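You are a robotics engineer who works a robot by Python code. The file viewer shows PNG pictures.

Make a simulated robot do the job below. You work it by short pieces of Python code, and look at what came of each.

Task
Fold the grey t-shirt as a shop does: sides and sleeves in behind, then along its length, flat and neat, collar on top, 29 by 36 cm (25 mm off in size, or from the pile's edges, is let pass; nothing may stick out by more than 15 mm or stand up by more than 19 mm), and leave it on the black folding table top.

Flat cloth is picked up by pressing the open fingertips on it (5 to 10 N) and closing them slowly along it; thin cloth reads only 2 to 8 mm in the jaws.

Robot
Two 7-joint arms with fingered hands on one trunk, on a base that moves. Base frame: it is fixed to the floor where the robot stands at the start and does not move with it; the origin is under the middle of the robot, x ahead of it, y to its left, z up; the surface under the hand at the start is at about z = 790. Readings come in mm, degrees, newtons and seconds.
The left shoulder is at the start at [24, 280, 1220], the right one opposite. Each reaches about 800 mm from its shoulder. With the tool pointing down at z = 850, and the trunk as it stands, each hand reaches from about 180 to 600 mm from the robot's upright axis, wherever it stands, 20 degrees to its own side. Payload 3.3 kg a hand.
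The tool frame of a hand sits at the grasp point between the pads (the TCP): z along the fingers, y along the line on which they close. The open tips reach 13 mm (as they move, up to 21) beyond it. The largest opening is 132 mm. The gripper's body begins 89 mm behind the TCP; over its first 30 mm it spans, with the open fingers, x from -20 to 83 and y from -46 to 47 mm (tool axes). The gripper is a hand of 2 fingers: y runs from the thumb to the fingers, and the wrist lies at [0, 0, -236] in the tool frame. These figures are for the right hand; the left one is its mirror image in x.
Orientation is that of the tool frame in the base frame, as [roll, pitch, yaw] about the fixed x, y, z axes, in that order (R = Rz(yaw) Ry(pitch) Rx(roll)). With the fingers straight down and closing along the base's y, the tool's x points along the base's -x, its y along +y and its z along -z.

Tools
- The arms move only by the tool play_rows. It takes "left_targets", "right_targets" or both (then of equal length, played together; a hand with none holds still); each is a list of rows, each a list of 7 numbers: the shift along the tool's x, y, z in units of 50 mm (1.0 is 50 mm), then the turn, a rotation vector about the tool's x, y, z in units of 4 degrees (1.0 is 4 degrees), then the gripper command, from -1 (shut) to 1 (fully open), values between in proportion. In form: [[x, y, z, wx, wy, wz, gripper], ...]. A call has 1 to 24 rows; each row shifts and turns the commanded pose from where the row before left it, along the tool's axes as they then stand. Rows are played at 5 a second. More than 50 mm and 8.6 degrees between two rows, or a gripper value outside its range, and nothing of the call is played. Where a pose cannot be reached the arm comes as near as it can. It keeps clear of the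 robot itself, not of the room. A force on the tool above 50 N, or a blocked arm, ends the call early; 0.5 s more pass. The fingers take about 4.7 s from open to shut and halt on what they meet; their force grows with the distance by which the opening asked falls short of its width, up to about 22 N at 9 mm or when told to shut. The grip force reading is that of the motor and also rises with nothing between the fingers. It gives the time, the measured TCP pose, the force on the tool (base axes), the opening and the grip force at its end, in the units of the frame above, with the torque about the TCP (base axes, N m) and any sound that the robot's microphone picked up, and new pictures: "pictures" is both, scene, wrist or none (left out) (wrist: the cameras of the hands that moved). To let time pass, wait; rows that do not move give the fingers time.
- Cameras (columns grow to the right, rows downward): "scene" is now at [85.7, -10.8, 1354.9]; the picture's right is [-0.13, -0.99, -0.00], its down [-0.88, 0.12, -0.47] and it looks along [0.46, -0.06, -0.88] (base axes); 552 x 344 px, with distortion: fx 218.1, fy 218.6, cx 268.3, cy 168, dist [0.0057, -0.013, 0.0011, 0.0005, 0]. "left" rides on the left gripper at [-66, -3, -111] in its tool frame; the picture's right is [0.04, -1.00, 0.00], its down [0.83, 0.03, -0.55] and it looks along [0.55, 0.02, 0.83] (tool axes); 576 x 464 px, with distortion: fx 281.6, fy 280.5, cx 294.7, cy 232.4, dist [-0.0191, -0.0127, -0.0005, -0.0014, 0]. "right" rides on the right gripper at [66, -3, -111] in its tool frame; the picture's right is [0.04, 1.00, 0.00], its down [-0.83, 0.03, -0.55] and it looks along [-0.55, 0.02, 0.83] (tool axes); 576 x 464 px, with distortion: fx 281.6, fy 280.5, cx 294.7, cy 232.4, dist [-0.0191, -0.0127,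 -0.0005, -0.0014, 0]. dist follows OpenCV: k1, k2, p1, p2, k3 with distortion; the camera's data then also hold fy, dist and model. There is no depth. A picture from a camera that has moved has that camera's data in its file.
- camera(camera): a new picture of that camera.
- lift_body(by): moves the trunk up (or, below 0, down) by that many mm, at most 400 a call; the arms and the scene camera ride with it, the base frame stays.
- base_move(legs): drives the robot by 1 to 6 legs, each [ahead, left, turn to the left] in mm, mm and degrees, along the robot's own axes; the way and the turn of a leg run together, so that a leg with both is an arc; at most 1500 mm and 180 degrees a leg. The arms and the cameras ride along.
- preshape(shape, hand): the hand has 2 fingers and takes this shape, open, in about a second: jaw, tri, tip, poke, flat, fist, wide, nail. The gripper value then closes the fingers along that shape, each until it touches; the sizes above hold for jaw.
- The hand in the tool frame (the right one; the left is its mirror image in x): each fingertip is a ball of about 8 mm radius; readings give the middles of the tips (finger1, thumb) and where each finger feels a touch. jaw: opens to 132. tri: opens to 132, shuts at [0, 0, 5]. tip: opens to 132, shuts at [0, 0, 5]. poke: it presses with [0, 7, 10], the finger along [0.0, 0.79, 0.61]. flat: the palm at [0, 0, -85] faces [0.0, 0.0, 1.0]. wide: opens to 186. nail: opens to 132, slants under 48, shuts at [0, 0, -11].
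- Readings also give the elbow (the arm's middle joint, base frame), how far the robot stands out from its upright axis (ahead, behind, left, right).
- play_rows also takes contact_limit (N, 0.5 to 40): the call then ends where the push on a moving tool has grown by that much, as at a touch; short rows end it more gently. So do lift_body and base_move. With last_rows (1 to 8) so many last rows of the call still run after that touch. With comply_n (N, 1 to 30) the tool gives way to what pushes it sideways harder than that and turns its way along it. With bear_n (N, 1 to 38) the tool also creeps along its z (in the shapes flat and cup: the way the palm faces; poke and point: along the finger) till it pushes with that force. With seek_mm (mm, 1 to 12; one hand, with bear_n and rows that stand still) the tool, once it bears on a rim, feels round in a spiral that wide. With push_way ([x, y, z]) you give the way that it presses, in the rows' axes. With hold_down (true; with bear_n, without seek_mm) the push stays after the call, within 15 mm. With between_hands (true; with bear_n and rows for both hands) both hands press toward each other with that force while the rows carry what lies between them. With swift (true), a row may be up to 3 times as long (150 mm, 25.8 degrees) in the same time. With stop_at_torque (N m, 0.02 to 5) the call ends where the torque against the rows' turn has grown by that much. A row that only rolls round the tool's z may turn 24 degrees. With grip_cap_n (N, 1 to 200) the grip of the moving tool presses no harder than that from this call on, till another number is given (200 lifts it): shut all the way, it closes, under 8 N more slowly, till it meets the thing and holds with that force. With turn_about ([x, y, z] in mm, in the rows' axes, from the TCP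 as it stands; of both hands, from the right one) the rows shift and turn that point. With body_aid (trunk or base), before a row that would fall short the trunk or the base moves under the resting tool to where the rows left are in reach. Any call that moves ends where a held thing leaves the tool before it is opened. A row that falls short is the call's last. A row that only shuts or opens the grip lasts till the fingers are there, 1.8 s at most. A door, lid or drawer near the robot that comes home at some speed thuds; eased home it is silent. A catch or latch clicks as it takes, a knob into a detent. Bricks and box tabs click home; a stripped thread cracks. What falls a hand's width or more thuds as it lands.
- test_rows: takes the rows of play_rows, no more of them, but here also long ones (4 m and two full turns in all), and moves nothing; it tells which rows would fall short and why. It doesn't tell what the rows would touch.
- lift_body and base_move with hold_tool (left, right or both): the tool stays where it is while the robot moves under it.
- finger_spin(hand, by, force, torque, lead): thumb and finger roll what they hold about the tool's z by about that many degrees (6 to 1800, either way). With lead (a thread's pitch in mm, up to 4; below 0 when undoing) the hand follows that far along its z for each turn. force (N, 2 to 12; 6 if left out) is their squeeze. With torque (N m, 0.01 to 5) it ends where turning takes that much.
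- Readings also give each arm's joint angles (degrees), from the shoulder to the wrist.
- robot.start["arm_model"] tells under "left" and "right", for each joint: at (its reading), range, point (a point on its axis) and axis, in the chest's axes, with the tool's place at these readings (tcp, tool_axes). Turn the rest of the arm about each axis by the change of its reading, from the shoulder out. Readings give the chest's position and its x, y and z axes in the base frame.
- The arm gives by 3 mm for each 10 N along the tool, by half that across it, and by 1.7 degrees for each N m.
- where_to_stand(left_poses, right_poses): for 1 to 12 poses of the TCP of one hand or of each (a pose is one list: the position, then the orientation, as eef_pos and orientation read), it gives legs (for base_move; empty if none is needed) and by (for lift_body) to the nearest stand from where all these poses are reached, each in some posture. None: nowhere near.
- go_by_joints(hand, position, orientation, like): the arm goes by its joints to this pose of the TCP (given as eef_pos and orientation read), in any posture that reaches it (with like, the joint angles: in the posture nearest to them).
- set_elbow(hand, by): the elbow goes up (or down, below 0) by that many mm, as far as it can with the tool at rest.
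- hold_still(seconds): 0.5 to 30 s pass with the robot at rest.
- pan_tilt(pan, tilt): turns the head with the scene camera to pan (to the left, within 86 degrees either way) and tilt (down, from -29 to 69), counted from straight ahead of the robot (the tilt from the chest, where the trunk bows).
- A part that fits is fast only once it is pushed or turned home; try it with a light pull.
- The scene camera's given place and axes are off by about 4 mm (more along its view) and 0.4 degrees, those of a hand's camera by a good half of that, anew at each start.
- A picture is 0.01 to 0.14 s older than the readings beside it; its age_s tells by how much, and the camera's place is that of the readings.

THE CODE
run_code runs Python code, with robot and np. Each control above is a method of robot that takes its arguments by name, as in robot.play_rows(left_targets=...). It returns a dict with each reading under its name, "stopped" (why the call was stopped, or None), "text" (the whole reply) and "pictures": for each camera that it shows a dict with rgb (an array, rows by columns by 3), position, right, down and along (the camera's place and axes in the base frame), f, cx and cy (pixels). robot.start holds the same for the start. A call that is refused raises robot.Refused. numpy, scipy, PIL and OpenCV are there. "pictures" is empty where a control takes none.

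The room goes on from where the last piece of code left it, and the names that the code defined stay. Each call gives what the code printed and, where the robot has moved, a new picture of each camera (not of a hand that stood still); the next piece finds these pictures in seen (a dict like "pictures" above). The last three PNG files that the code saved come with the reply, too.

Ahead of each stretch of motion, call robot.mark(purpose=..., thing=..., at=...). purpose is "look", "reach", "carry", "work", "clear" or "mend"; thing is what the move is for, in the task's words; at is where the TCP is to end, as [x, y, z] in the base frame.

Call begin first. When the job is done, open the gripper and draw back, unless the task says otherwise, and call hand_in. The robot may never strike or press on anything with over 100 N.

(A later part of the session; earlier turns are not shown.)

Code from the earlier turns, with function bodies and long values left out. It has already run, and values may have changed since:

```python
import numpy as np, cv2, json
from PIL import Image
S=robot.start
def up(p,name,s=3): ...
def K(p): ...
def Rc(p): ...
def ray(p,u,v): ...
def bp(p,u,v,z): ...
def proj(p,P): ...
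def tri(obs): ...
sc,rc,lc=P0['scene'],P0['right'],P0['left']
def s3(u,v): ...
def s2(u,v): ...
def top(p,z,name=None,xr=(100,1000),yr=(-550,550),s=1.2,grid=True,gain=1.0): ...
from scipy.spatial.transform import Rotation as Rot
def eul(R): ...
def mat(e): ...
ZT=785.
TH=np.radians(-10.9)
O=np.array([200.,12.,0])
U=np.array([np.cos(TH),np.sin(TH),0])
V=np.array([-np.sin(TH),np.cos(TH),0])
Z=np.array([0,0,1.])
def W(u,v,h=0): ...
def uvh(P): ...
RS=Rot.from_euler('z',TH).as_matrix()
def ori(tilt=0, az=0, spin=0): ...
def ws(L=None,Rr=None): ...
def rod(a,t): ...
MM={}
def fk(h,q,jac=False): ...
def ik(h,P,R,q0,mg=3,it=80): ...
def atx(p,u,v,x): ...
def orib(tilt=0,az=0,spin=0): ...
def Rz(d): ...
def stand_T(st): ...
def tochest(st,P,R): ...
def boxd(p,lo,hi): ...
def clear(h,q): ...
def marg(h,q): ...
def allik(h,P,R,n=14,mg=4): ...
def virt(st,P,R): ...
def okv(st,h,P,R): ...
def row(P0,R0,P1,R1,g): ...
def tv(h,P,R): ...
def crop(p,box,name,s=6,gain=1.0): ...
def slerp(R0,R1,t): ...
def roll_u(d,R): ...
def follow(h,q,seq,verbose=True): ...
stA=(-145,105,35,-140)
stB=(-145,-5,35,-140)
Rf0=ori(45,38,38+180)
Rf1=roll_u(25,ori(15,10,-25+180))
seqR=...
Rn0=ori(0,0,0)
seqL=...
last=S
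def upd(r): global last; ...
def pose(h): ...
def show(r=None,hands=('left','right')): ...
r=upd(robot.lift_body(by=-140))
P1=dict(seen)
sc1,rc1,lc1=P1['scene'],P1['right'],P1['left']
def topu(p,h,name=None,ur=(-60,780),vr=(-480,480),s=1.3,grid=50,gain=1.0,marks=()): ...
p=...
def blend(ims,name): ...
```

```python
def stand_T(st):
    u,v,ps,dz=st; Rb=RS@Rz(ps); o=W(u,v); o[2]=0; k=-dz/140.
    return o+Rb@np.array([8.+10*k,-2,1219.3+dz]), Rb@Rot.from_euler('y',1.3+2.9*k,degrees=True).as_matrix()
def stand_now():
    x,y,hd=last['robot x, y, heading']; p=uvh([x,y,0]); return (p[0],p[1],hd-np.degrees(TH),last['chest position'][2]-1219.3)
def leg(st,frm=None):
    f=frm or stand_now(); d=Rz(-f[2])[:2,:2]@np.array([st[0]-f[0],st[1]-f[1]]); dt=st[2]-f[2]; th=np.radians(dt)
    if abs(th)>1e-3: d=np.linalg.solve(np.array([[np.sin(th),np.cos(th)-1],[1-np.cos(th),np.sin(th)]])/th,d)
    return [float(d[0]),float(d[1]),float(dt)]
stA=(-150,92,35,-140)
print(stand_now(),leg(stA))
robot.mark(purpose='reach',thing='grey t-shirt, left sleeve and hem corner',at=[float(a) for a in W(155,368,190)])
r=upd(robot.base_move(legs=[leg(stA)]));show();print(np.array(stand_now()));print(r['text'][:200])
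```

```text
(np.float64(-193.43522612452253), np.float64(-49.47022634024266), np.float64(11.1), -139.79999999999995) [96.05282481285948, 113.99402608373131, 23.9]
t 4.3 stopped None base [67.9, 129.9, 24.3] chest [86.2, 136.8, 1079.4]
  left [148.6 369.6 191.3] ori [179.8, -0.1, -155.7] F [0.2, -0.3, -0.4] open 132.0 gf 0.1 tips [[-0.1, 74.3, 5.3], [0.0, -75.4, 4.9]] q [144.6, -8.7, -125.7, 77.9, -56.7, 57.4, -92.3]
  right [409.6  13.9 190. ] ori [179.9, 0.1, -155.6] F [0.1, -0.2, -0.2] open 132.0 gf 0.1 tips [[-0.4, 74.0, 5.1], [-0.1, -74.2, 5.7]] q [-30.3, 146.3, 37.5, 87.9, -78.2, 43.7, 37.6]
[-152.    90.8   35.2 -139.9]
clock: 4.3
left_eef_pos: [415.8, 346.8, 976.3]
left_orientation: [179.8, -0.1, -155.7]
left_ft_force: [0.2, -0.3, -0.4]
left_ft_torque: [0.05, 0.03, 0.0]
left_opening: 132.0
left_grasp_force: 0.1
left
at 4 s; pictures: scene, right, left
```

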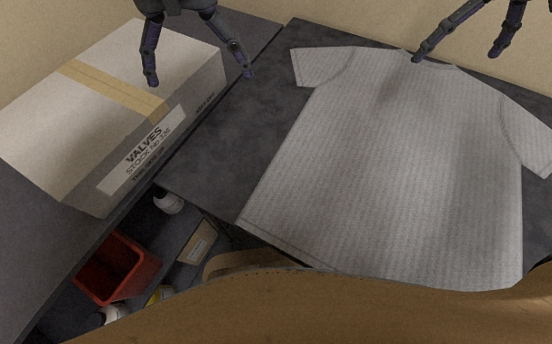

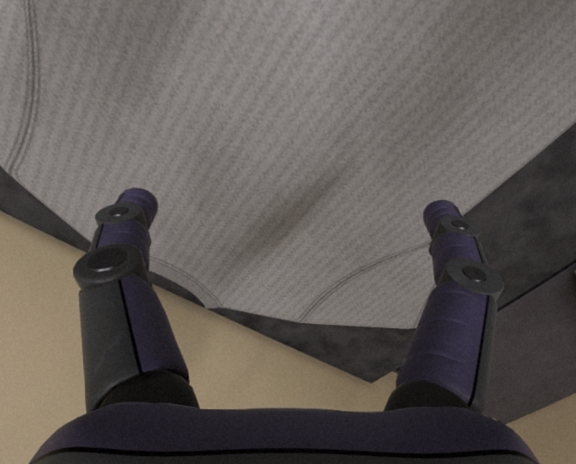

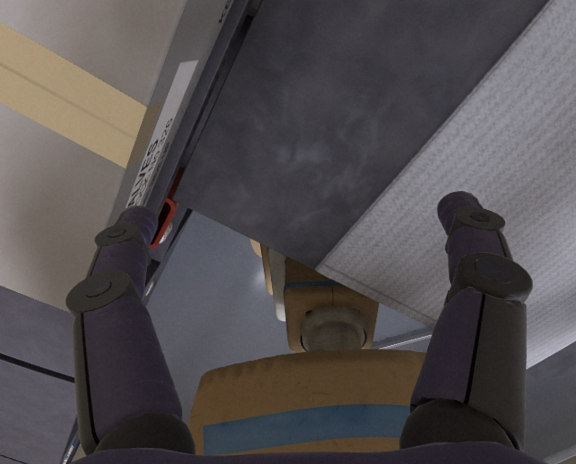

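```python
P2=dict(seen)
blend([topu(p,0,None,(380,720),(160,440),2,20) for p in (P2['scene'],P2['right'])],'t2.png')
blend([topu(p,0,None,(-40,200),(100,340),2.5,20) for p in (P2['scene'],P2['left'])],'t3.png')
def chest(): return np.array(last['chest position']),np.array(last['chest axes']).T
def ikn(h,P,R,q0,**k):
    c,A=chest(); return ik(h,A.T@(P-c),A.T@R,q0,**k)
def jpath(h,q0,q1,n=10):
    c,A=chest()
    for t in np.linspace(0,1,n+1):
        P,R,pts=fk(h,q0+(q1-q0)*t); print('  %.1f'%t,'tcp',uvh(c+A@P),'wrist',uvh(c+A@pts[5]),'elb',uvh(c+A@pts[3]))
stA=stand_now()
Rf0=ori(47,38,38+180)
q0=np.array(last['right_joint angles'])
for Pp in (W(480,270,150),W(450,100,190),W(430,0,200)):
    q,e,_=ikn('right',Pp,Rf0,[105,24,-105,81,-51,-20,-126]);print(uvh(Pp),q,e);jpath('right',q0,q,6)
```

```text
[480. 270. 150.] [ 114.    29.4 -104.4   90.7  -60.   -22.6 -124.1] 0.1403554136875988
  0.0 tcp [405.1  12.9 193.3] wrist [404.3  12.1 429.6] elb [ 254.  -144.7  489.5]
  0.2 tcp [ 471.9 -139.5  205.8] wrist [ 421.8 -171.   434.6] elb [ 218.5 -270.1  466.3]
  0.3 tcp [ 482.1 -200.8  123.5] wrist [ 420.7 -264.8  342.5] elb [ 205.4 -341.   380.6]
  0.5 tcp [ 485.3 -124.    29.1] wrist [ 434.1 -222.3  237.8] elb [ 234.1 -334.2  287.6]
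  0.7 tcp [483.4  32.3   2.2] wrist [440.9 -84.2 203.3] elb [ 288.3 -261.   246.6]
  0.8 tcp [474.4 178.7  48.4] wrist [407.7  64.4 244.2] elb [ 327.3 -158.6  283.5]
  1.0 tcp [479.9 270.  150. ] wrist [343.7 163.6 311.1] elb [313.6 -67.9 378.7]
[450. 100. 190.] [ 127.2   61.7 -101.4  124.4  -72.   -17.5 -121.6] 0.009896184790833736
  0.0 tcp [405.1  12.9 193.3] wrist [404.3  12.1 429.6] elb [ 254.  -144.7  489.5]
  0.2 tcp [ 450.2 -132.6  226.2] wrist [ 398.1 -144.2  456.3] elb [ 204.9 -257.5  489.1]
  0.3 tcp [ 447.8 -206.2  180.4] wrist [ 379.4 -240.6  404. ] elb [ 175.1 -337.3  429.6]
  0.5 tcp [ 446.1 -172.6  113.2] wrist [ 376.2 -240.2  328.6] elb [ 185.2 -363.6  350.9]
  0.7 tcp [450.2 -69.1  89.2] wrist [ 377.5 -164.3  292.9] elb [ 228.7 -338.9  301.5]
  0.8 tcp [449.4  37.4 121.3] wrist [357.3 -70.2 310.4] elb [ 276.2 -286.1  311.7]
  1.0 tcp [450. 100. 190.] wrist [313.7  -6.3 351.1] elb [ 292.  -235.4  378.4]
[430.   0. 200.] [ 136.4   83.1  -97.6  135.1  -80.1   -7.8 -130.7] 0.19958395339325186
  0.0 tcp [405.1  12.9 193.3] wrist [404.3  12.1 429.6] elb [ 254.  -144.7  489.5]
  0.2 tcp [ 438.9 -128.3  244.7] wrist [ 383.7 -131.2  474.5] elb [ 194.3 -249.   503.4]
  0.3 tcp [ 427.1 -216.1  222.4] wrist [ 351.2 -235.5  445.3] elb [ 149.1 -332.6  458.1]
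  0.5 tcp [ 417.5 -215.3  165.5] wrist [ 335.1 -265.3  381.2] elb [ 140.2 -376.2  384. ]
  0.7 tcp [ 421.5 -146.   133.1] wrist [ 333.2 -227.1  336.7] elb [ 168.1 -377.7  322.2]
  0.8 tcp [427.4 -59.7 148.5] wrist [ 323.3 -160.4  335.2] elb [ 212.4 -351.9  303.4]
  1.0 tcp [429.8   0.1 200. ] wrist [ 293.6 -106.4  361.1] elb [ 243.1 -322.1  333.8]
at 4 s; pictures: t2.png, t3.png
```

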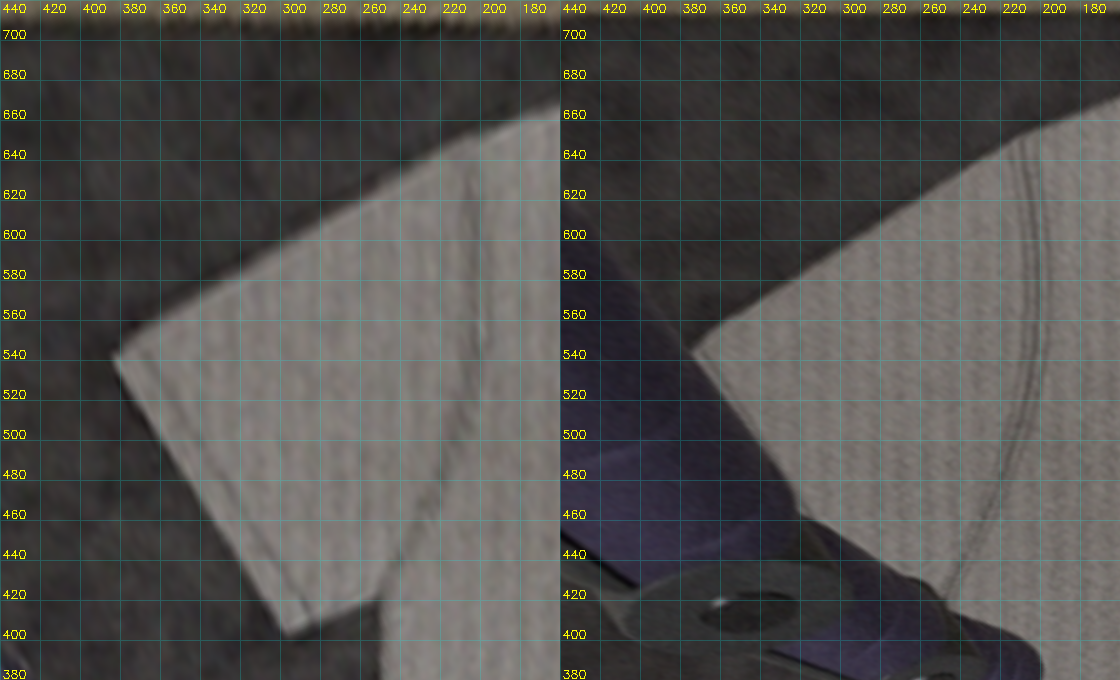

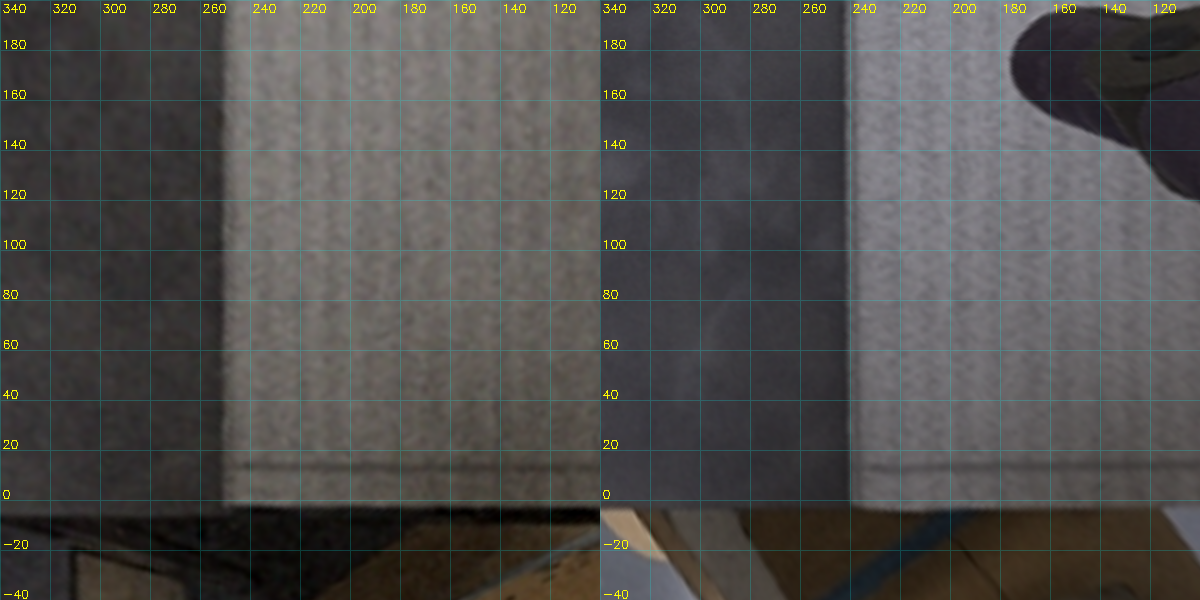

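```python
c,A=chest()
def jstat(h,q0,q1):
    Ps=np.array([c+A@fk(h,q0+(q1-q0)*t)[0] for t in np.linspace(0,1,21)])
    a,b=Ps[0],Ps[-1];d=b-a;t=np.clip((Ps-a)@d/(d@d),0,1)
    return Ps[:,2].min()-ZT, np.linalg.norm(Ps-(a+t[:,None]*d),axis=1).max()
for Pp in (W(480,200,260),W(470,150,250),W(470,100,240),W(480,220,300),W(500,150,230)):
  for tl in (47,60):
    for qs in ([120,40,-120,100,-51,-10,-126],[100,40,-80,100,-60,-40,-140]):
        q,e,_=ikn('right',Pp,ori(tl,38,218),qs);print(uvh(Pp),tl,q,'%.1f'%e,np.array(jstat('right',q0,q)))
```

```text
[480. 200. 260.] 47 [ 137.7   37.2 -114.2   98.1  -62.6   -5.2 -121.9] 0.0 [ 82.6 211.5]
[480. 200. 260.] 47 [ 120.2   39.5  -85.1   94.4  -80.9  -15.4 -129.2] 0.0 [ 88.2 220.3]
[480. 200. 260.] 60 [ 135.7   43.7 -115.   112.1  -56.3  -24.8 -118.2] 0.0 [ 81.4 224.3]
[480. 200. 260.] 60 [ 108.8   46.   -74.9  109.4  -78.7  -33.3 -126.2] 0.0 [ 93.4 226.4]
[470. 150. 250.] 47 [ 141.1   47.  -115.   109.3  -64.5   -7.  -121.5] 0.1 [ 96.2 213.2]
[470. 150. 250.] 47 [ 122.8   49.4  -87.2  107.   -81.   -13.4 -125.9] 0.1 [104.2 216.3]
[470. 150. 250.] 60 [ 138.9   53.9 -116.2  122.1  -58.   -26.1 -119.4] 0.1 [ 95.  227.7]
[470. 150. 250.] 60 [ 108.5   55.8  -73.7  120.5  -79.8  -30.9 -123.9] 0.1 [110.1 221.7]
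[470. 100. 240.] 47 [ 144.5   57.3 -116.6  116.   -66.    -7.3 -125.4] 0.1 [106.4 222. ]
[470. 100. 240.] 47 [ 123.5   59.6  -86.8  114.4  -81.   -11.8 -128.5] 0.2 [118.6 218.8]
[470. 100. 240.] 60 [ 142.    65.8 -117.6  127.9  -58.5  -25.3 -126. ] 0.0 [109.4 237.5]
[470. 100. 240.] 60 [ 107.3   67.2  -72.5  127.   -76.2  -27.7 -128.4] 0.0 [131.2 220.6]
[480. 220. 300.] 47 [ 140.    31.3 -113.    88.9  -64.7    0.6 -124.1] 0.2 [ 90.7 208.6]
[480. 220. 300.] 47 [ 126.4   33.2  -88.6   84.7  -80.6  -10.2 -131.6] 0.2 [ 95.4 218.6]
[480. 220. 300.] 60 [ 138.6   38.5 -112.9  105.1  -58.8  -18.7 -118.1] 0.1 [ 92.5 216.7]
[480. 220. 300.] 60 [ 114.6   40.3  -75.2  101.5  -81.   -29.6 -127.1] 0.2 [101.5 223.2]
[500. 150. 230.] 47 [ 137.1   47.8 -117.2  103.9  -59.6   -8.3 -127.8] 0.0 [ 80.5 224.2]
[500. 150. 230.] 47 [ 112.    50.1  -77.9  100.3  -81.   -18.4 -135.5] 0.0 [ 95.2 227.3]
[500. 150. 230.] 60 [ 134.2   55.7 -118.   116.4  -50.6  -27.1 -128.5] 0.1 [ 84.9 237.6]
[500. 150. 230.] 60 [ 104.    58.2  -75.4  114.7  -69.8  -32.6 -135.1] 0.0 [106.3 230.5]
at 4 s; pictures: none, as the robot has not moved
```

```python
def fl(a): return [float(x) for x in a]
Pp=W(480,270,160)
q,e,_=ikn('right',Pp,Rf0,[108,24,-100,81,-55,-20,-126]);print(q,e)
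robot.mark(purpose='reach',thing='grey t-shirt, left sleeve',at=fl(Pp))
try:
    r=upd(robot.go_by_joints(hand='right',position=fl(Pp),orientation=fl(eul(Rf0)),like=fl(q)));show();print(r['text'][:300])
except robot.Refused as ex: print('refused',ex)
```

```text
[ 113.5   29.5 -101.1   90.   -62.6  -22.6 -125.2] 0.03590565851417793
t 9.3 stopped None base [67.8, 129.8, 24.2] chest [86.3, 137.0, 1079.2]
  left [148.5 368.9 191.4] ori [179.8, -0.1, -155.7] F [0.0, -0.1, 0.0] open 132.0 gf 0.2 tips [[-0.1, 74.3, 5.3], [0.0, -75.4, 4.9]] q [144.6, -8.7, -125.6, 77.9, -56.9, 57.3, -92.3]
  right [480.  270.4 159.6] ori [-179.6, -47.0, 26.9] F [0.4, -0.5, 0.7] open 132.0 gf 0.0 tips [[-0.4, 74.0, 5.1], [-0.1, -74.2, 5.7]] q [112.9, 30.0, -99.0, 91.0, -64.3, -23.5, -124.8]
clock: 9.3
left_eef_pos: [415.6, 346.2, 976.4]
left_orientation: [179.8, -0.1, -155.7]
left_ft_force: [0.0, -0.1, 0.0]
left_ft_torque: [0.01, 0.01, 0.01]
left_opening: 132.0
left_grasp_force: 0.2
left_shape: jaw
left_fingertips: [[-0.1, 74.3, 5.3], [0.0, -75.4, 4.9]]
left_joint angles: [144.6, -8.7,
at 9 s; pictures: scene, right
```

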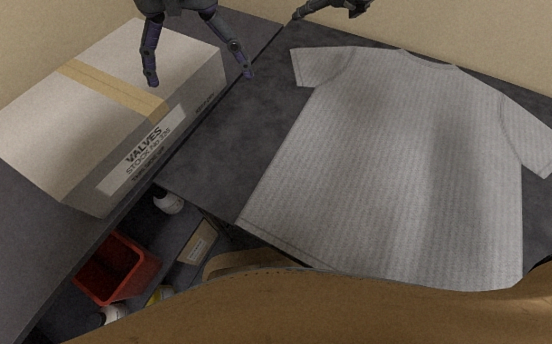

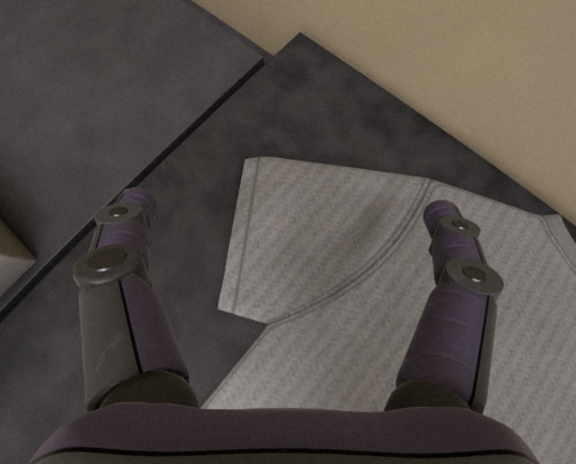

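```python
p=seen['right']
topu(p,0,'t2.png',(380,730),(160,480),3,20)
for n,px in dict(tip=(245,158),low=(218,309),pit=(268,324),sh=(431,179),tFL=(300,33)).items(): print(n,uvh(bp(p,*px,ZT)),uvh(bp(p,*px,ZT+5)))
def G(op): return float(np.clip(op/66.-1,-1,1))
cmd={h:pose(h) for h in MM}; gop={'left':132.,'right':132.}
def sync(*hs):
    for h in hs or MM: cmd[h]=pose(h)
def mkrows(h,seq):
    P,R=cmd[h];rows=[]
    for P1,R1,op in seq:
        rows.append(fl(row(P,R,P1,R1,G(op))));P,R=P1,R1
    return rows
def ease(t): return t*t*(3-2*t)
def line(h,P1,R1,op,n,sm=True,frm=None,opn=None):
    P0,R0,o0=frm or (*cmd[h],gop[h]); R1=R0 if R1 is None else R1; op=o0 if op is None else op
    out=[]
    for i in range(1,n+1):
        t=i/n; s=(0.5*t+0.5*ease(t)) if sm else t
        out.append((P0+(P1-P0)*s,slerp(R0,R1,s),o0+(op-o0)*min(1,i/(opn or n))))
    return out
def test(**seqs):
    r=robot.test_rows(**{h+'_targets':mkrows(h,s) for h,s in seqs.items()});print(r['text']);return r
def play(left=None,right=None,quiet=False,**kw):
    seqs={h:s for h,s in (('left',left),('right',right)) if s}
    r=upd(robot.play_rows(**{h+'_targets':mkrows(h,s) for h,s in seqs.items()},**kw))
    for h,s in seqs.items():
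        cmd[h]=(s[-1][0],s[-1][1]);gop[h]=s[-1][2]
        if r['stopped']: sync(h)
    if not quiet: show(r,tuple(seqs))
    for k in r:
        if 'short' in k or 'sound' in k or 'heard' in k or 'mean' in k or 'touch' in k: print('  !',k,r[k])
    return r
Rn0=ori(0,0,0)
test(left=line('left',W(20,226,50),Rn0,28,20),right=line('right',W(530,352,50),Rf0,28,20));
```

```text
tip [537.3 383.1   0. ] [535.8 380.8   5. ]
low [400.7 294.8   0. ] [401.5 294.    5. ]
pit [421.  248.5   0. ] [421.6 248.5   5. ]
sh [652.1 210.3   0. ] [648.6 211.    5. ]
tFL [712.7 448.6   0. ] [708.1 445.1   5. ]
every row is in reach
left fingertips at the last pose, as now bent (base frame): [[275.0, 303.0, 831.0], [247.0, 157.0, 831.0]]
right fingertips at the last pose, as now bent (base frame): [[824.0, 192.0, 832.0], [757.0, 324.0, 831.0]]
at 9 s; pictures: scene, t2.png
```

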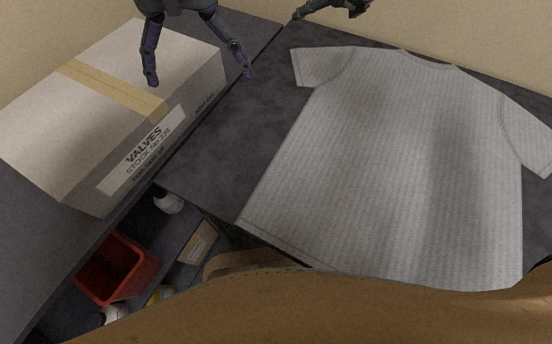

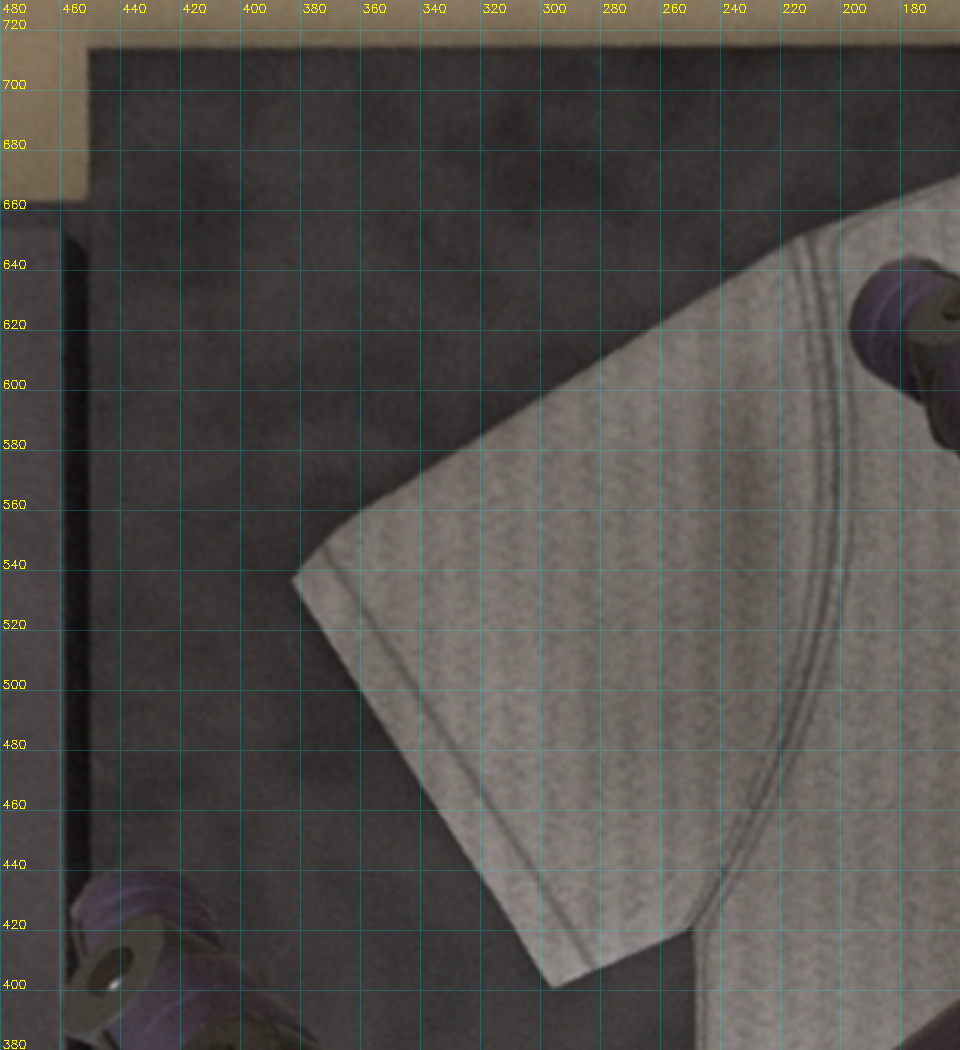

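```python
def tcp_for(M,R,zt): return M-zt*R[:,2]
PL=tcp_for(W(18,216,42),Rn0,12.5);PR=tcp_for(W(538.5,348,42),Rf0,12.5)
robot.mark(purpose='reach',thing='grey t-shirt, left sleeve and hem corner',at=fl(PR))
r=play(left=line('left',PL,Rn0,34,19),right=line('right',PR,Rf0,34,19))
```

```text
t 14.4 stopped None base [67.8, 129.8, 24.2] chest [86.2, 137.0, 1079.6]
  left [ 17.6 215.7  54.9] ori [179.9, 0.3, 169.0] F [-0.2, -0.2, 0.2] open 34.3 gf 0.0 tips [[0.6, 24.4, 4.5], [0.4, -24.9, 4.6]] q [125.0, -13.1, -96.0, 119.2, -63.5, 19.2, -80.0]
  right [531.4 341.4  50.8] ori [179.9, -46.9, 27.2] F [0.5, -0.8, 0.4] open 33.1 gf 0.1 tips [[0.2, 24.8, 5.0], [-0.3, -25.8, 4.9]] q [97.7, 14.4, -106.4, 57.5, -42.8, -19.8, -142.0]
at 14 s; pictures: scene, right, left
```

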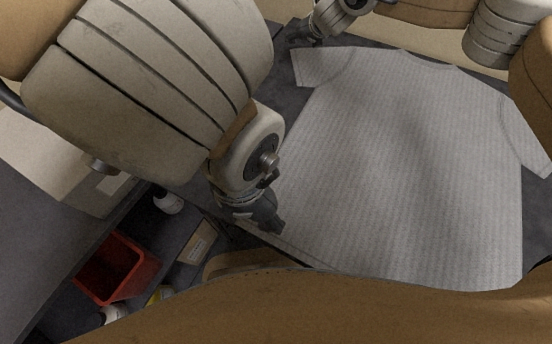

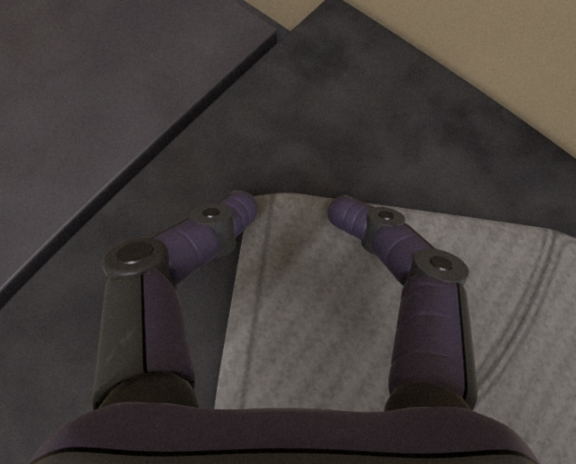

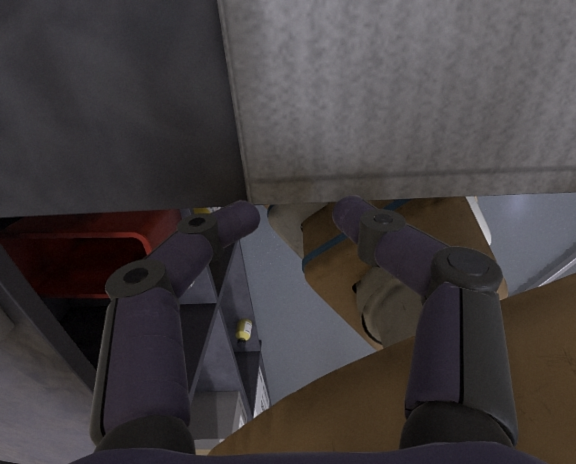

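```python
P3=dict(seen)
X,e=tri([(P2['left'],314,268),(P3['left'],247.5,205)]);print('hem corner',uvh(X),e)
for z in (783,787,791): print(z,uvh(bp(P3['left'],247.5,205,z)),uvh(bp(P3['left'],218,0,z)),uvh(bp(P3['left'],570,193,z)))
X,e=tri([(p,431,179),(P3['right'],552,229)]);print('sh',uvh(X),e)
X,e=tri([(p,262,157),(P3['right'],279,192)]);print('kink',uvh(X),e)
def tips(h):
    P,R=pose(h);return [uvh(P+R@np.array(t)) for t in last[h+'_fingertips']]
print(tips('left'),tips('right'))
blend([topu(P3['left'],2,None,(-30,110),(160,300),4,10,marks=[t[:2] for t in tips('left')]),topu(P3['right'],2,None,(470,610),(280,420),4,10,marks=[t[:2] for t in tips('right')])],'t2.png')
```

```text
hem corner [  4.2 246.1   9.7] [array([-0.7,  0.9]), array([ 0.3, -2.5])]
783 [ -3.5 249.   -2. ] [105.7 248.8  -2. ] [-2.5 30.  -2. ]
787 [ -1.5 248.2   2. ] [105.1 247.9   2. ] [-0.4 34.4  2. ]
791 [  0.6 247.3   6. ] [104.6 247.1   6. ] [ 1.6 38.7  6. ]
sh [652.5 210.2  -0.3] [array([ 0.1, -0.1]), array([-0.2,  0.2])]
kink [550.5 368.8   1.6] [array([ 0.6, -0.3]), array([-1. ,  0.5])]
[array([ 17.1, 240.1,  50.4]), array([ 17.2, 190.8,  50.3])] [array([549.7, 324.2,  47.6]), array([518.2, 363.8,  47.2])]
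at 14 s; pictures: t2.png
```

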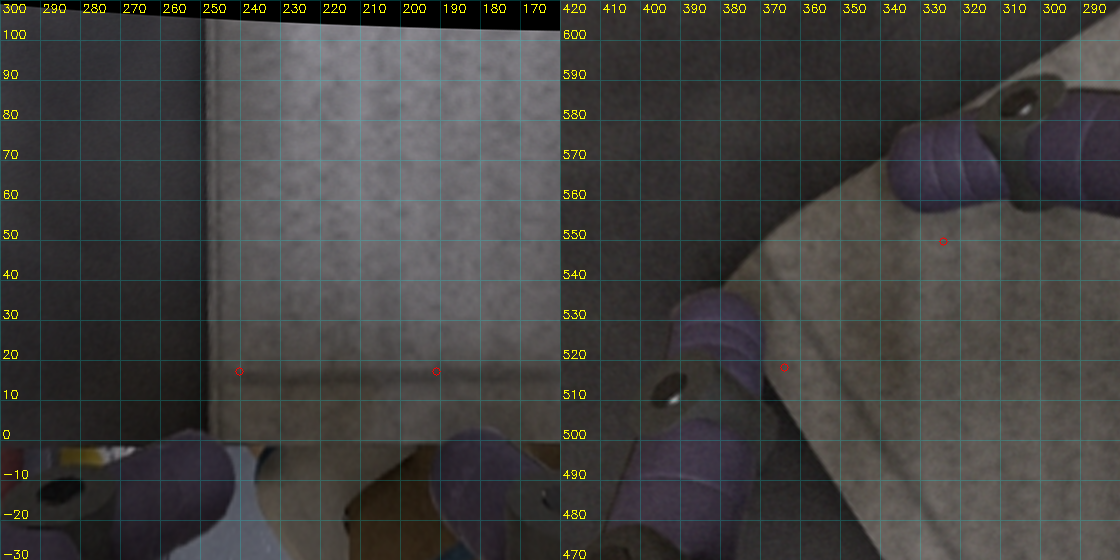

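```python
ML=W(18,218,0);MR=W(537.5,347,0)
def at(M,R,h): return tcp_for(M+Z*h,R,5.0)
robot.mark(purpose='reach',thing='grey t-shirt, left sleeve and hem corner',at=fl(at(MR,Rf0,8)))
hs=[38,28,22,19,16,14,12,10,8,6,4]
r=play(left=[(at(ML,Rn0,h),Rn0,34) for h in hs],right=[(at(MR,Rf0,h),Rf0,34) for h in hs],contact_limit=3)
print(r['text']);print(tips('left'),tips('right'))
```

```text
t 16.9 stopped stopped in row 8 (left hand): the force on the tool changed by as much as was asked; the commanded pose now lies on the row's line, as far along as the tool got base [67.8, 129.8, 24.2] chest [86.2, 137.0, 1078.7]
  left [ 17.1 218.   20.9] ori [180.0, 0.1, 169.0] F [-0.6, 0.2, 2.9] open 33.8 gf 0.1 tips [[0.6, 24.4, 4.5], [0.4, -24.6, 5.1]] q [117.7, -14.5, -98.6, 118.7, -66.3, 12.8, -81.2]
  right [534.6 344.1  19.1] ori [-180.0, -46.9, 27.1] F [0.3, -0.9, 1.2] open 35.8 gf 0.1 tips [[0.2, 24.8, 5.0], [-0.5, -25.9, 3.9]] q [94.0, 12.7, -108.1, 53.4, -38.4, -19.3, -143.8]
clock: 16.9
left_eef_pos: [258.0, 222.8, 805.9]
left_orientation: [180.0, 0.1, 169.0]
left_ft_force: [-0.6, 0.2, 2.9]
left_ft_torque: [-0.06, -0.07, 0.0]
left_opening: 33.8
left_grasp_force: 0.1
left_shape: jaw
left_fingertips: [[0.6, 24.4, 4.5], [0.4, -24.6, 5.1]]
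left_joint angles: [117.7, -14.5, -98.6, 118.7, -66.3, 12.8, -81.2]
left_elbow: [257.0, 413.0, 1184.0]
right_eef_pos: [790.0, 248.8, 804.1]
right_orientation: [-180.0, -46.9, 27.1]
right_ft_force: [0.3, -0.9, 1.2]
right_ft_torque: [0.07, 0.08, 0.11]
right_opening: 35.8
right_grasp_force: 0.1
right_shape: jaw
right_fingertips: [[0.2, 24.8, 5.0], [-0.5, -25.9, 3.9]]
right_joint angles: [94.0, 12.7, -108.1, 53.4, -38.4, -19.3, -143.8]
right_elbow: [495.0, -26.0, 1069.0]
left joints allow a turn about the tool's z of: [10.0, -250.0]
right joints allow a turn about the tool's z of: [340.0, -60.0]
trunk travel left (down, up): [-361.0, 400.0]
robot x, y, heading: [67.8, 129.8, 24.2]
stands out: [720.0, 290.0, 340.0, 390.0]
chest position: [86.2, 137.0, 1078.7]
chest axes: [[0.9085, 0.4111, -0.075], [-0.4122, 0.9111, 0.0009], [0.0687, 0.0301, 0.9972]]
head pan, tilt: [-7.6, 61.9]
stopped in row 8 (left hand): the force on the tool changed by as much as was asked; the commanded pose now lies on the row's line, as far along as the tool got
[array([ 16.5, 242.4,  16.4]), array([ 16.7, 193.4,  15.8])] [array([552.8, 326.9,  15.8]), array([520.6, 366. ,  16.1])]
at 17 s; pictures: scene, right, left
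```

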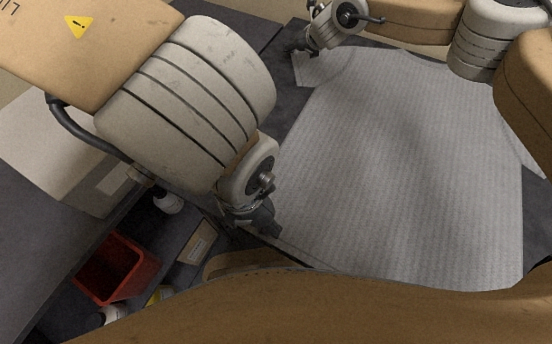

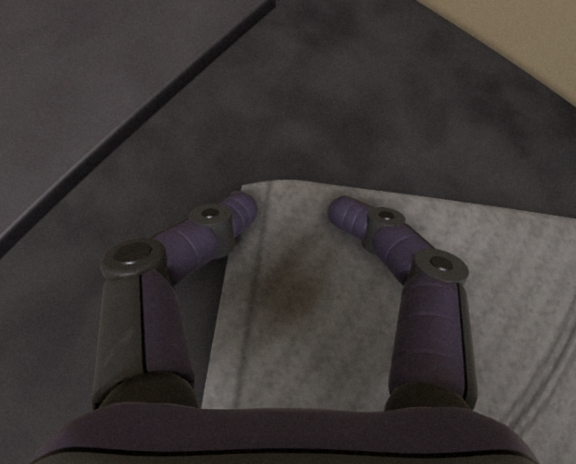

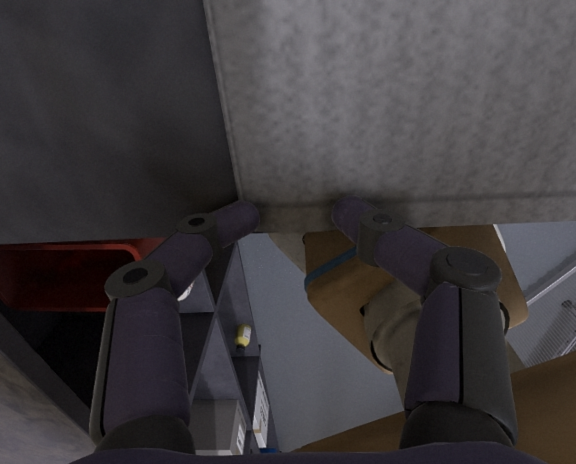

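```python
robot.mark(purpose='work',thing='grey t-shirt, pinch sleeve and hem corner',at=fl(cmd['right'][0]-Z*2.5))
r=play(left=line('left',cmd['left'][0]-Z*1.5,None,34,2,False),right=line('right',cmd['right'][0]-Z*2.5,None,34,2,False))
print(tips('left'),tips('right'));print([l for l in r['text'].split('\n') if 'touch' in l or 'feel' in l])
```

```text
t 17.8 stopped None base [67.8, 129.8, 24.2] chest [85.8, 137.0, 1078.8]
  left [ 17.1 218.4  20.7] ori [-179.9, 0.1, 169.0] F [-0.5, 0.0, 4.6] open 34.3 gf 0.0 tips [[0.6, 24.4, 4.5], [-0.6, -26.6, 5.1]] q [117.6, -14.3, -98.7, 118.7, -66.3, 12.7, -81.3]
  right [534.8 344.6  17.9] ori [-180.0, -46.9, 27.1] F [-0.2, -0.3, 4.1] open 28.8 gf 1.4 tips [[-0.2, 17.5, 4.6], [0.2, -21.3, 3.5]] q [93.7, 12.5, -108.2, 52.9, -38.0, -19.2, -143.9]
[array([ 16.6, 242.8,  16.2]), array([ 17.7, 191.8,  15.6])] [array([548.1, 332.8,  14.6]), array([523.8, 363.1,  15.7])]
[]
at 18 s; pictures: scene, right
```

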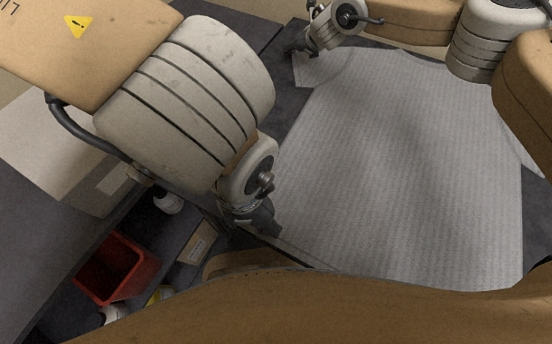

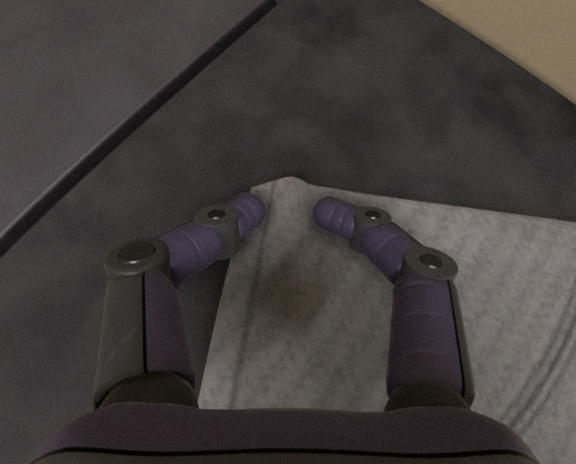

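```python
def pinch_seq(h,inner,o0,shift,press=1.0,n=9,hold=3):
    P,R=cmd[h];P=P-Z*press;out=[(P,R,o0)]
    for i in range(1,n+1): out.append((P+inner*shift*i/n,R,o0*(1-i/n)))
    out+= [out[-1]]*hold
    return out
inR=0.616*U-0.788*V
r=play(left=pinch_seq('left',-V,34,14),right=pinch_seq('right',inR,29,9),pictures='both')
print(tips('left'),tips('right'));print(r['text'])
```

```text
t 21.2 stopped None base [67.8, 129.8, 24.2] chest [85.8, 137.1, 1078.3]
  left [ 17.4 205.5  19.2] ori [180.0, 0.1, 169.0] F [-0.3, 0.5, 3.6] open 9.8 gf 22.7 tips [[0.2, 7.3, 2.2], [-0.1, -8.6, 2.7]] q [105.1, -16.4, -89.1, 115.2, -83.6, 8.4, -83.1]
  right [539.7 338.1  17.9] ori [-179.9, -47.0, 27.1] F [-0.2, 0.6, 4.6] open 9.1 gf 21.5 tips [[-0.1, 6.1, 2.1], [-0.4, -11.3, 3.0]] q [93.9, 13.9, -108.4, 53.9, -37.5, -19.0, -144.4]
  ! left_mean force [-0.26, 0.45, 3.78]
  ! right_mean force [-0.08, 0.33, 4.76]
[array([ 17.2, 212.8,  17. ]), array([ 17.4, 196.9,  16.5])] [array([544.6, 334.2,  16.4]), array([534.3, 348.1,  15.6])]
clock: 21.2
left_eef_pos: [255.9, 210.5, 804.2]
left_orientation: [180.0, 0.1, 169.0]
left_ft_force: [-0.3, 0.5, 3.6]
left_mean force: [-0.26, 0.45, 3.78]
left_ft_torque: [0.01, -0.02, 0.01]
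left_opening: 9.8
left_grasp_force: 22.7
left_shape: jaw
left_fingertips: [[0.2, 7.3, 2.2], [-0.1, -8.6, 2.7]]
left_joint angles: [105.1, -16.4, -89.1, 115.2, -83.6, 8.4, -83.1]
left_elbow: [272.0, 410.0, 1130.0]
right_eef_pos: [793.9, 241.9, 802.9]
right_orientation: [-179.9, -47.0, 27.1]
right_ft_force: [-0.2, 0.6, 4.6]
right_mean force: [-0.08, 0.33, 4.76]
right_ft_torque: [0.08, 0.04, 0.05]
right_opening: 9.1
right_grasp_force: 21.5
right_shape: jaw
right_fingertips: [[-0.1, 6.1, 2.1], [-0.4, -11.3, 3.0]]
right_joint angles: [93.9, 13.9, -108.4, 53.9, -37.5, -19.0, -144.4]
right_elbow: [497.0, -32.0, 1068.0]
left joints allow a turn about the tool's z of: [60.0, -190.0]
right joints allow a turn about the tool's z of: [340.0, -50.0]
trunk travel left (down, up): [-361.0, 400.0]
robot x, y, heading: [67.8, 129.8, 24.2]
stands out: [720.0, 290.0, 340.0, 400.0]
chest position: [85.8, 137.1, 1078.3]
chest axes: [[0.9085, 0.4111, -0.0748], [-0.4122, 0.9111, 0.0008], [0.0685, 0.0302, 0.9972]]
head pan, tilt: [-7.6, 61.9]
at 21 s; pictures: scene, right, left
```

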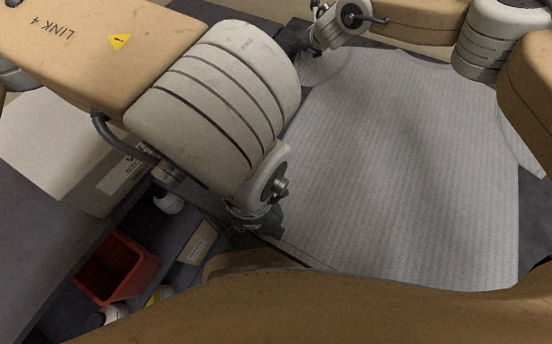

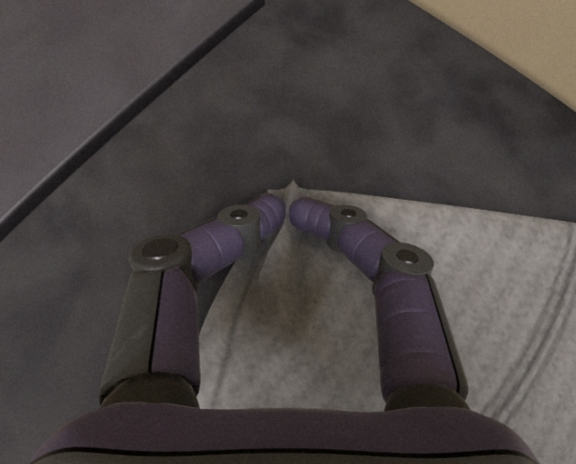

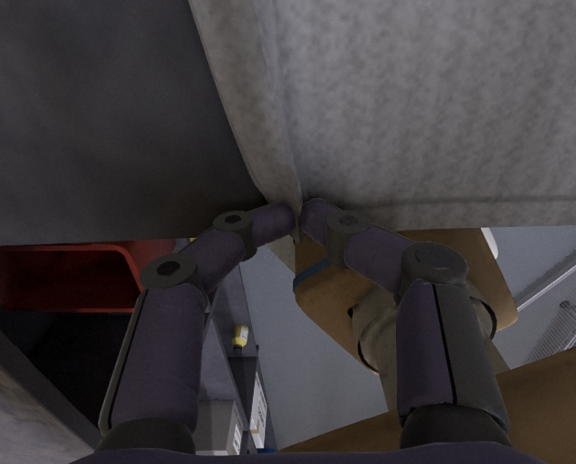

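```python
HC=7.  # cloth top above ZT
P4=dict(seen)
blend([topu(q_['scene'],HC,None,(-60,760),(-440,440),.8,50) for q_ in (P2,P4)],'t1.png')
crop(P4['left'],(180,100,420,280),'c1.png',4,1.6);crop(P4['right'],(180,130,420,330),'c2.png',4,1.6)
print(uvh(cmd['left'][0]),uvh(cmd['right'][0]),gop,np.array(stand_now()))
```

```text
[ 17.1 204.   18.4] [540.1 337.   15.6] {'left': 0.0, 'right': 0.0} [-152.1   90.7   35.1 -141. ]
at 21 s; pictures: t1.png, c1.png, c2.png
```

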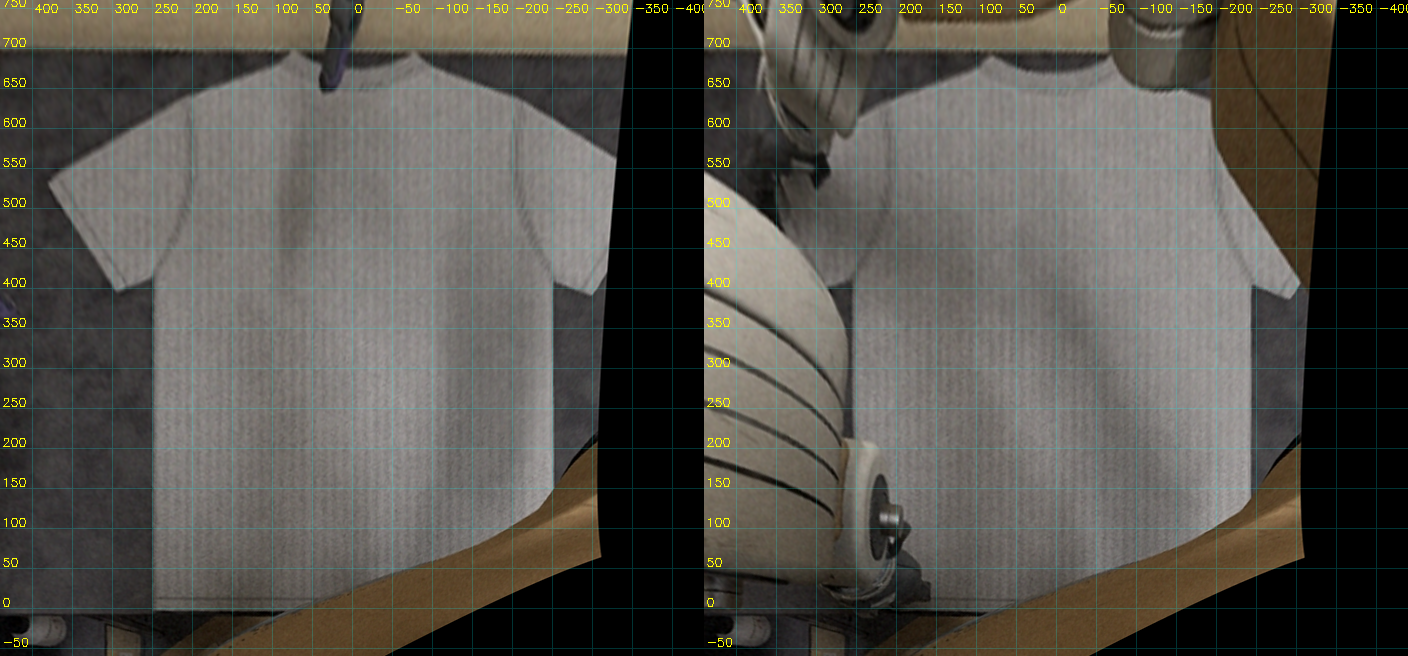

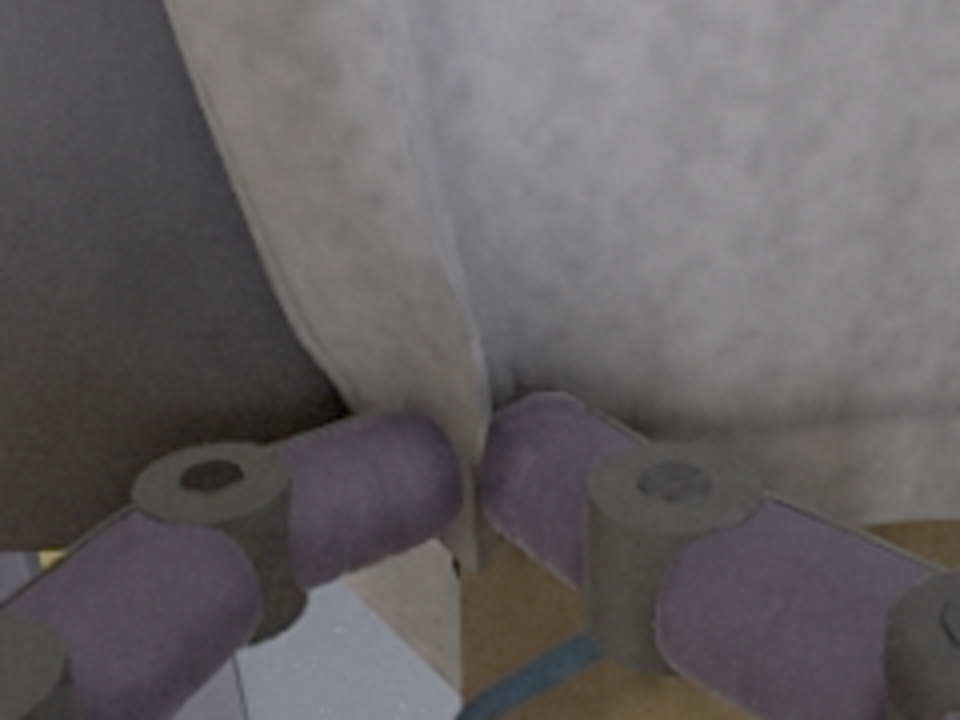

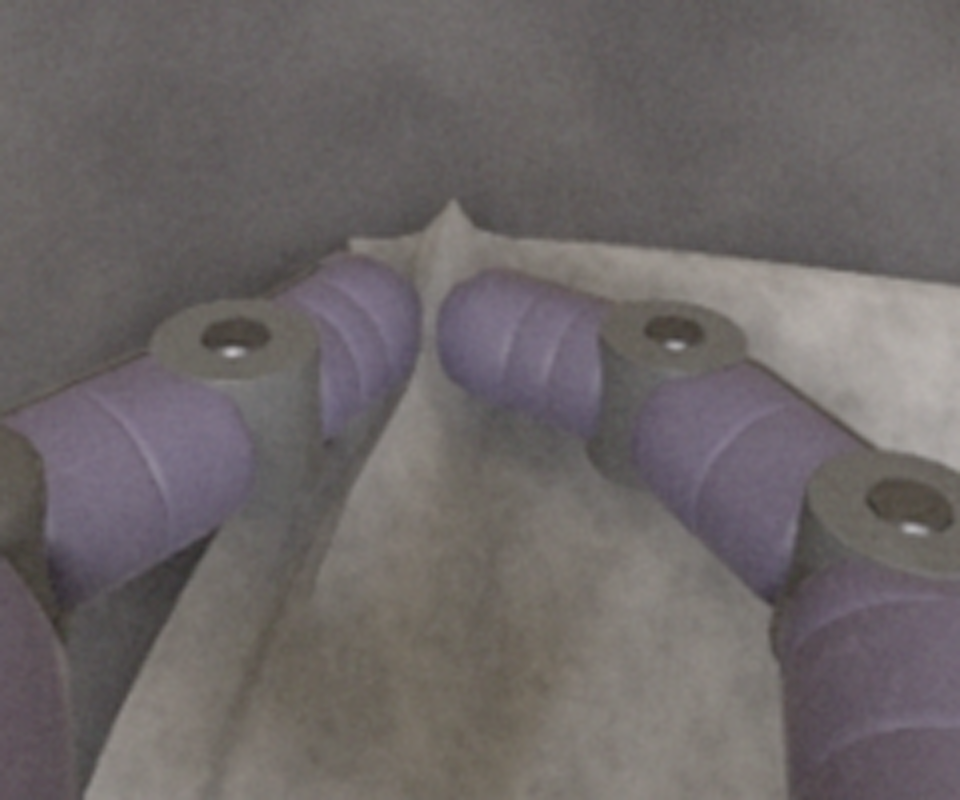

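```python
from scipy.interpolate import CubicSpline
def curve(h,pts,R1,n,op=None,sm=True,rs=None):
    P0,R0=cmd[h];Pn=np.array([P0]+list(pts));d=np.r_[0,np.cumsum(np.linalg.norm(np.diff(Pn,axis=0),axis=1))];cs=CubicSpline(d/d[-1],Pn,bc_type='natural')
    R1=R0 if R1 is None else R1;o0=gop[h];op=o0 if op is None else op;out=[]
    for i in range(1,n+1):
        t=i/n;s=(0.4*t+0.6*ease(t)) if sm else t
        out.append((cs(s),slerp(R0,R1,rs(s) if rs else s),o0+(op-o0)*t))
    return out
Rf1=roll_u(25,ori(15,10,-25+180))
Rfm=slerp(Rf0,Rf1,.45)
sR=curve('right',[W(538,322,55),W(537,288,105),W(537,245,143),W(537,205,163)],Rfm,14)
sL=curve('left',[W(17,203,28),W(17,198,44)],None,14)
rr=test(left=sL,right=sR)
if 'every row' in rr['text']:
    robot.mark(purpose='work',thing='grey t-shirt, fold left side in',at=fl(sR[-1][0]))
    r=play(left=sL,right=sR)
```

```text
every row is in reach
left fingertips at the last pose, as now bent (base frame): [[256.0, 211.0, 827.0], [253.0, 196.0, 826.0]]
right fingertips at the last pose, as now bent (base frame): [[767.0, 107.0, 945.0], [767.0, 123.0, 950.0]]
t 24.5 stopped None base [67.8, 129.8, 24.2] chest [86.4, 136.3, 1079.0]
  left [ 17.  202.9  33.9] ori [180.0, 0.1, 169.0] F [0.3, -0.3, 0.0] open 9.6 gf 21.6 tips [[0.2, 7.3, 2.2], [-0.1, -8.6, 2.7]] q [107.4, -16.4, -87.0, 115.7, -83.8, 10.8, -82.3]
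  right [536.9 205.  163.9] ori [-157.1, -30.1, -9.7] F [0.1, -0.6, 0.1] open 9.1 gf 22.6 tips [[-0.1, 6.1, 2.1], [-0.4, -11.3, 3.0]] q [110.7, 35.9, -90.4, 73.0, -70.8, -9.2, -116.1]
at 25 s; pictures: scene, right, left
```

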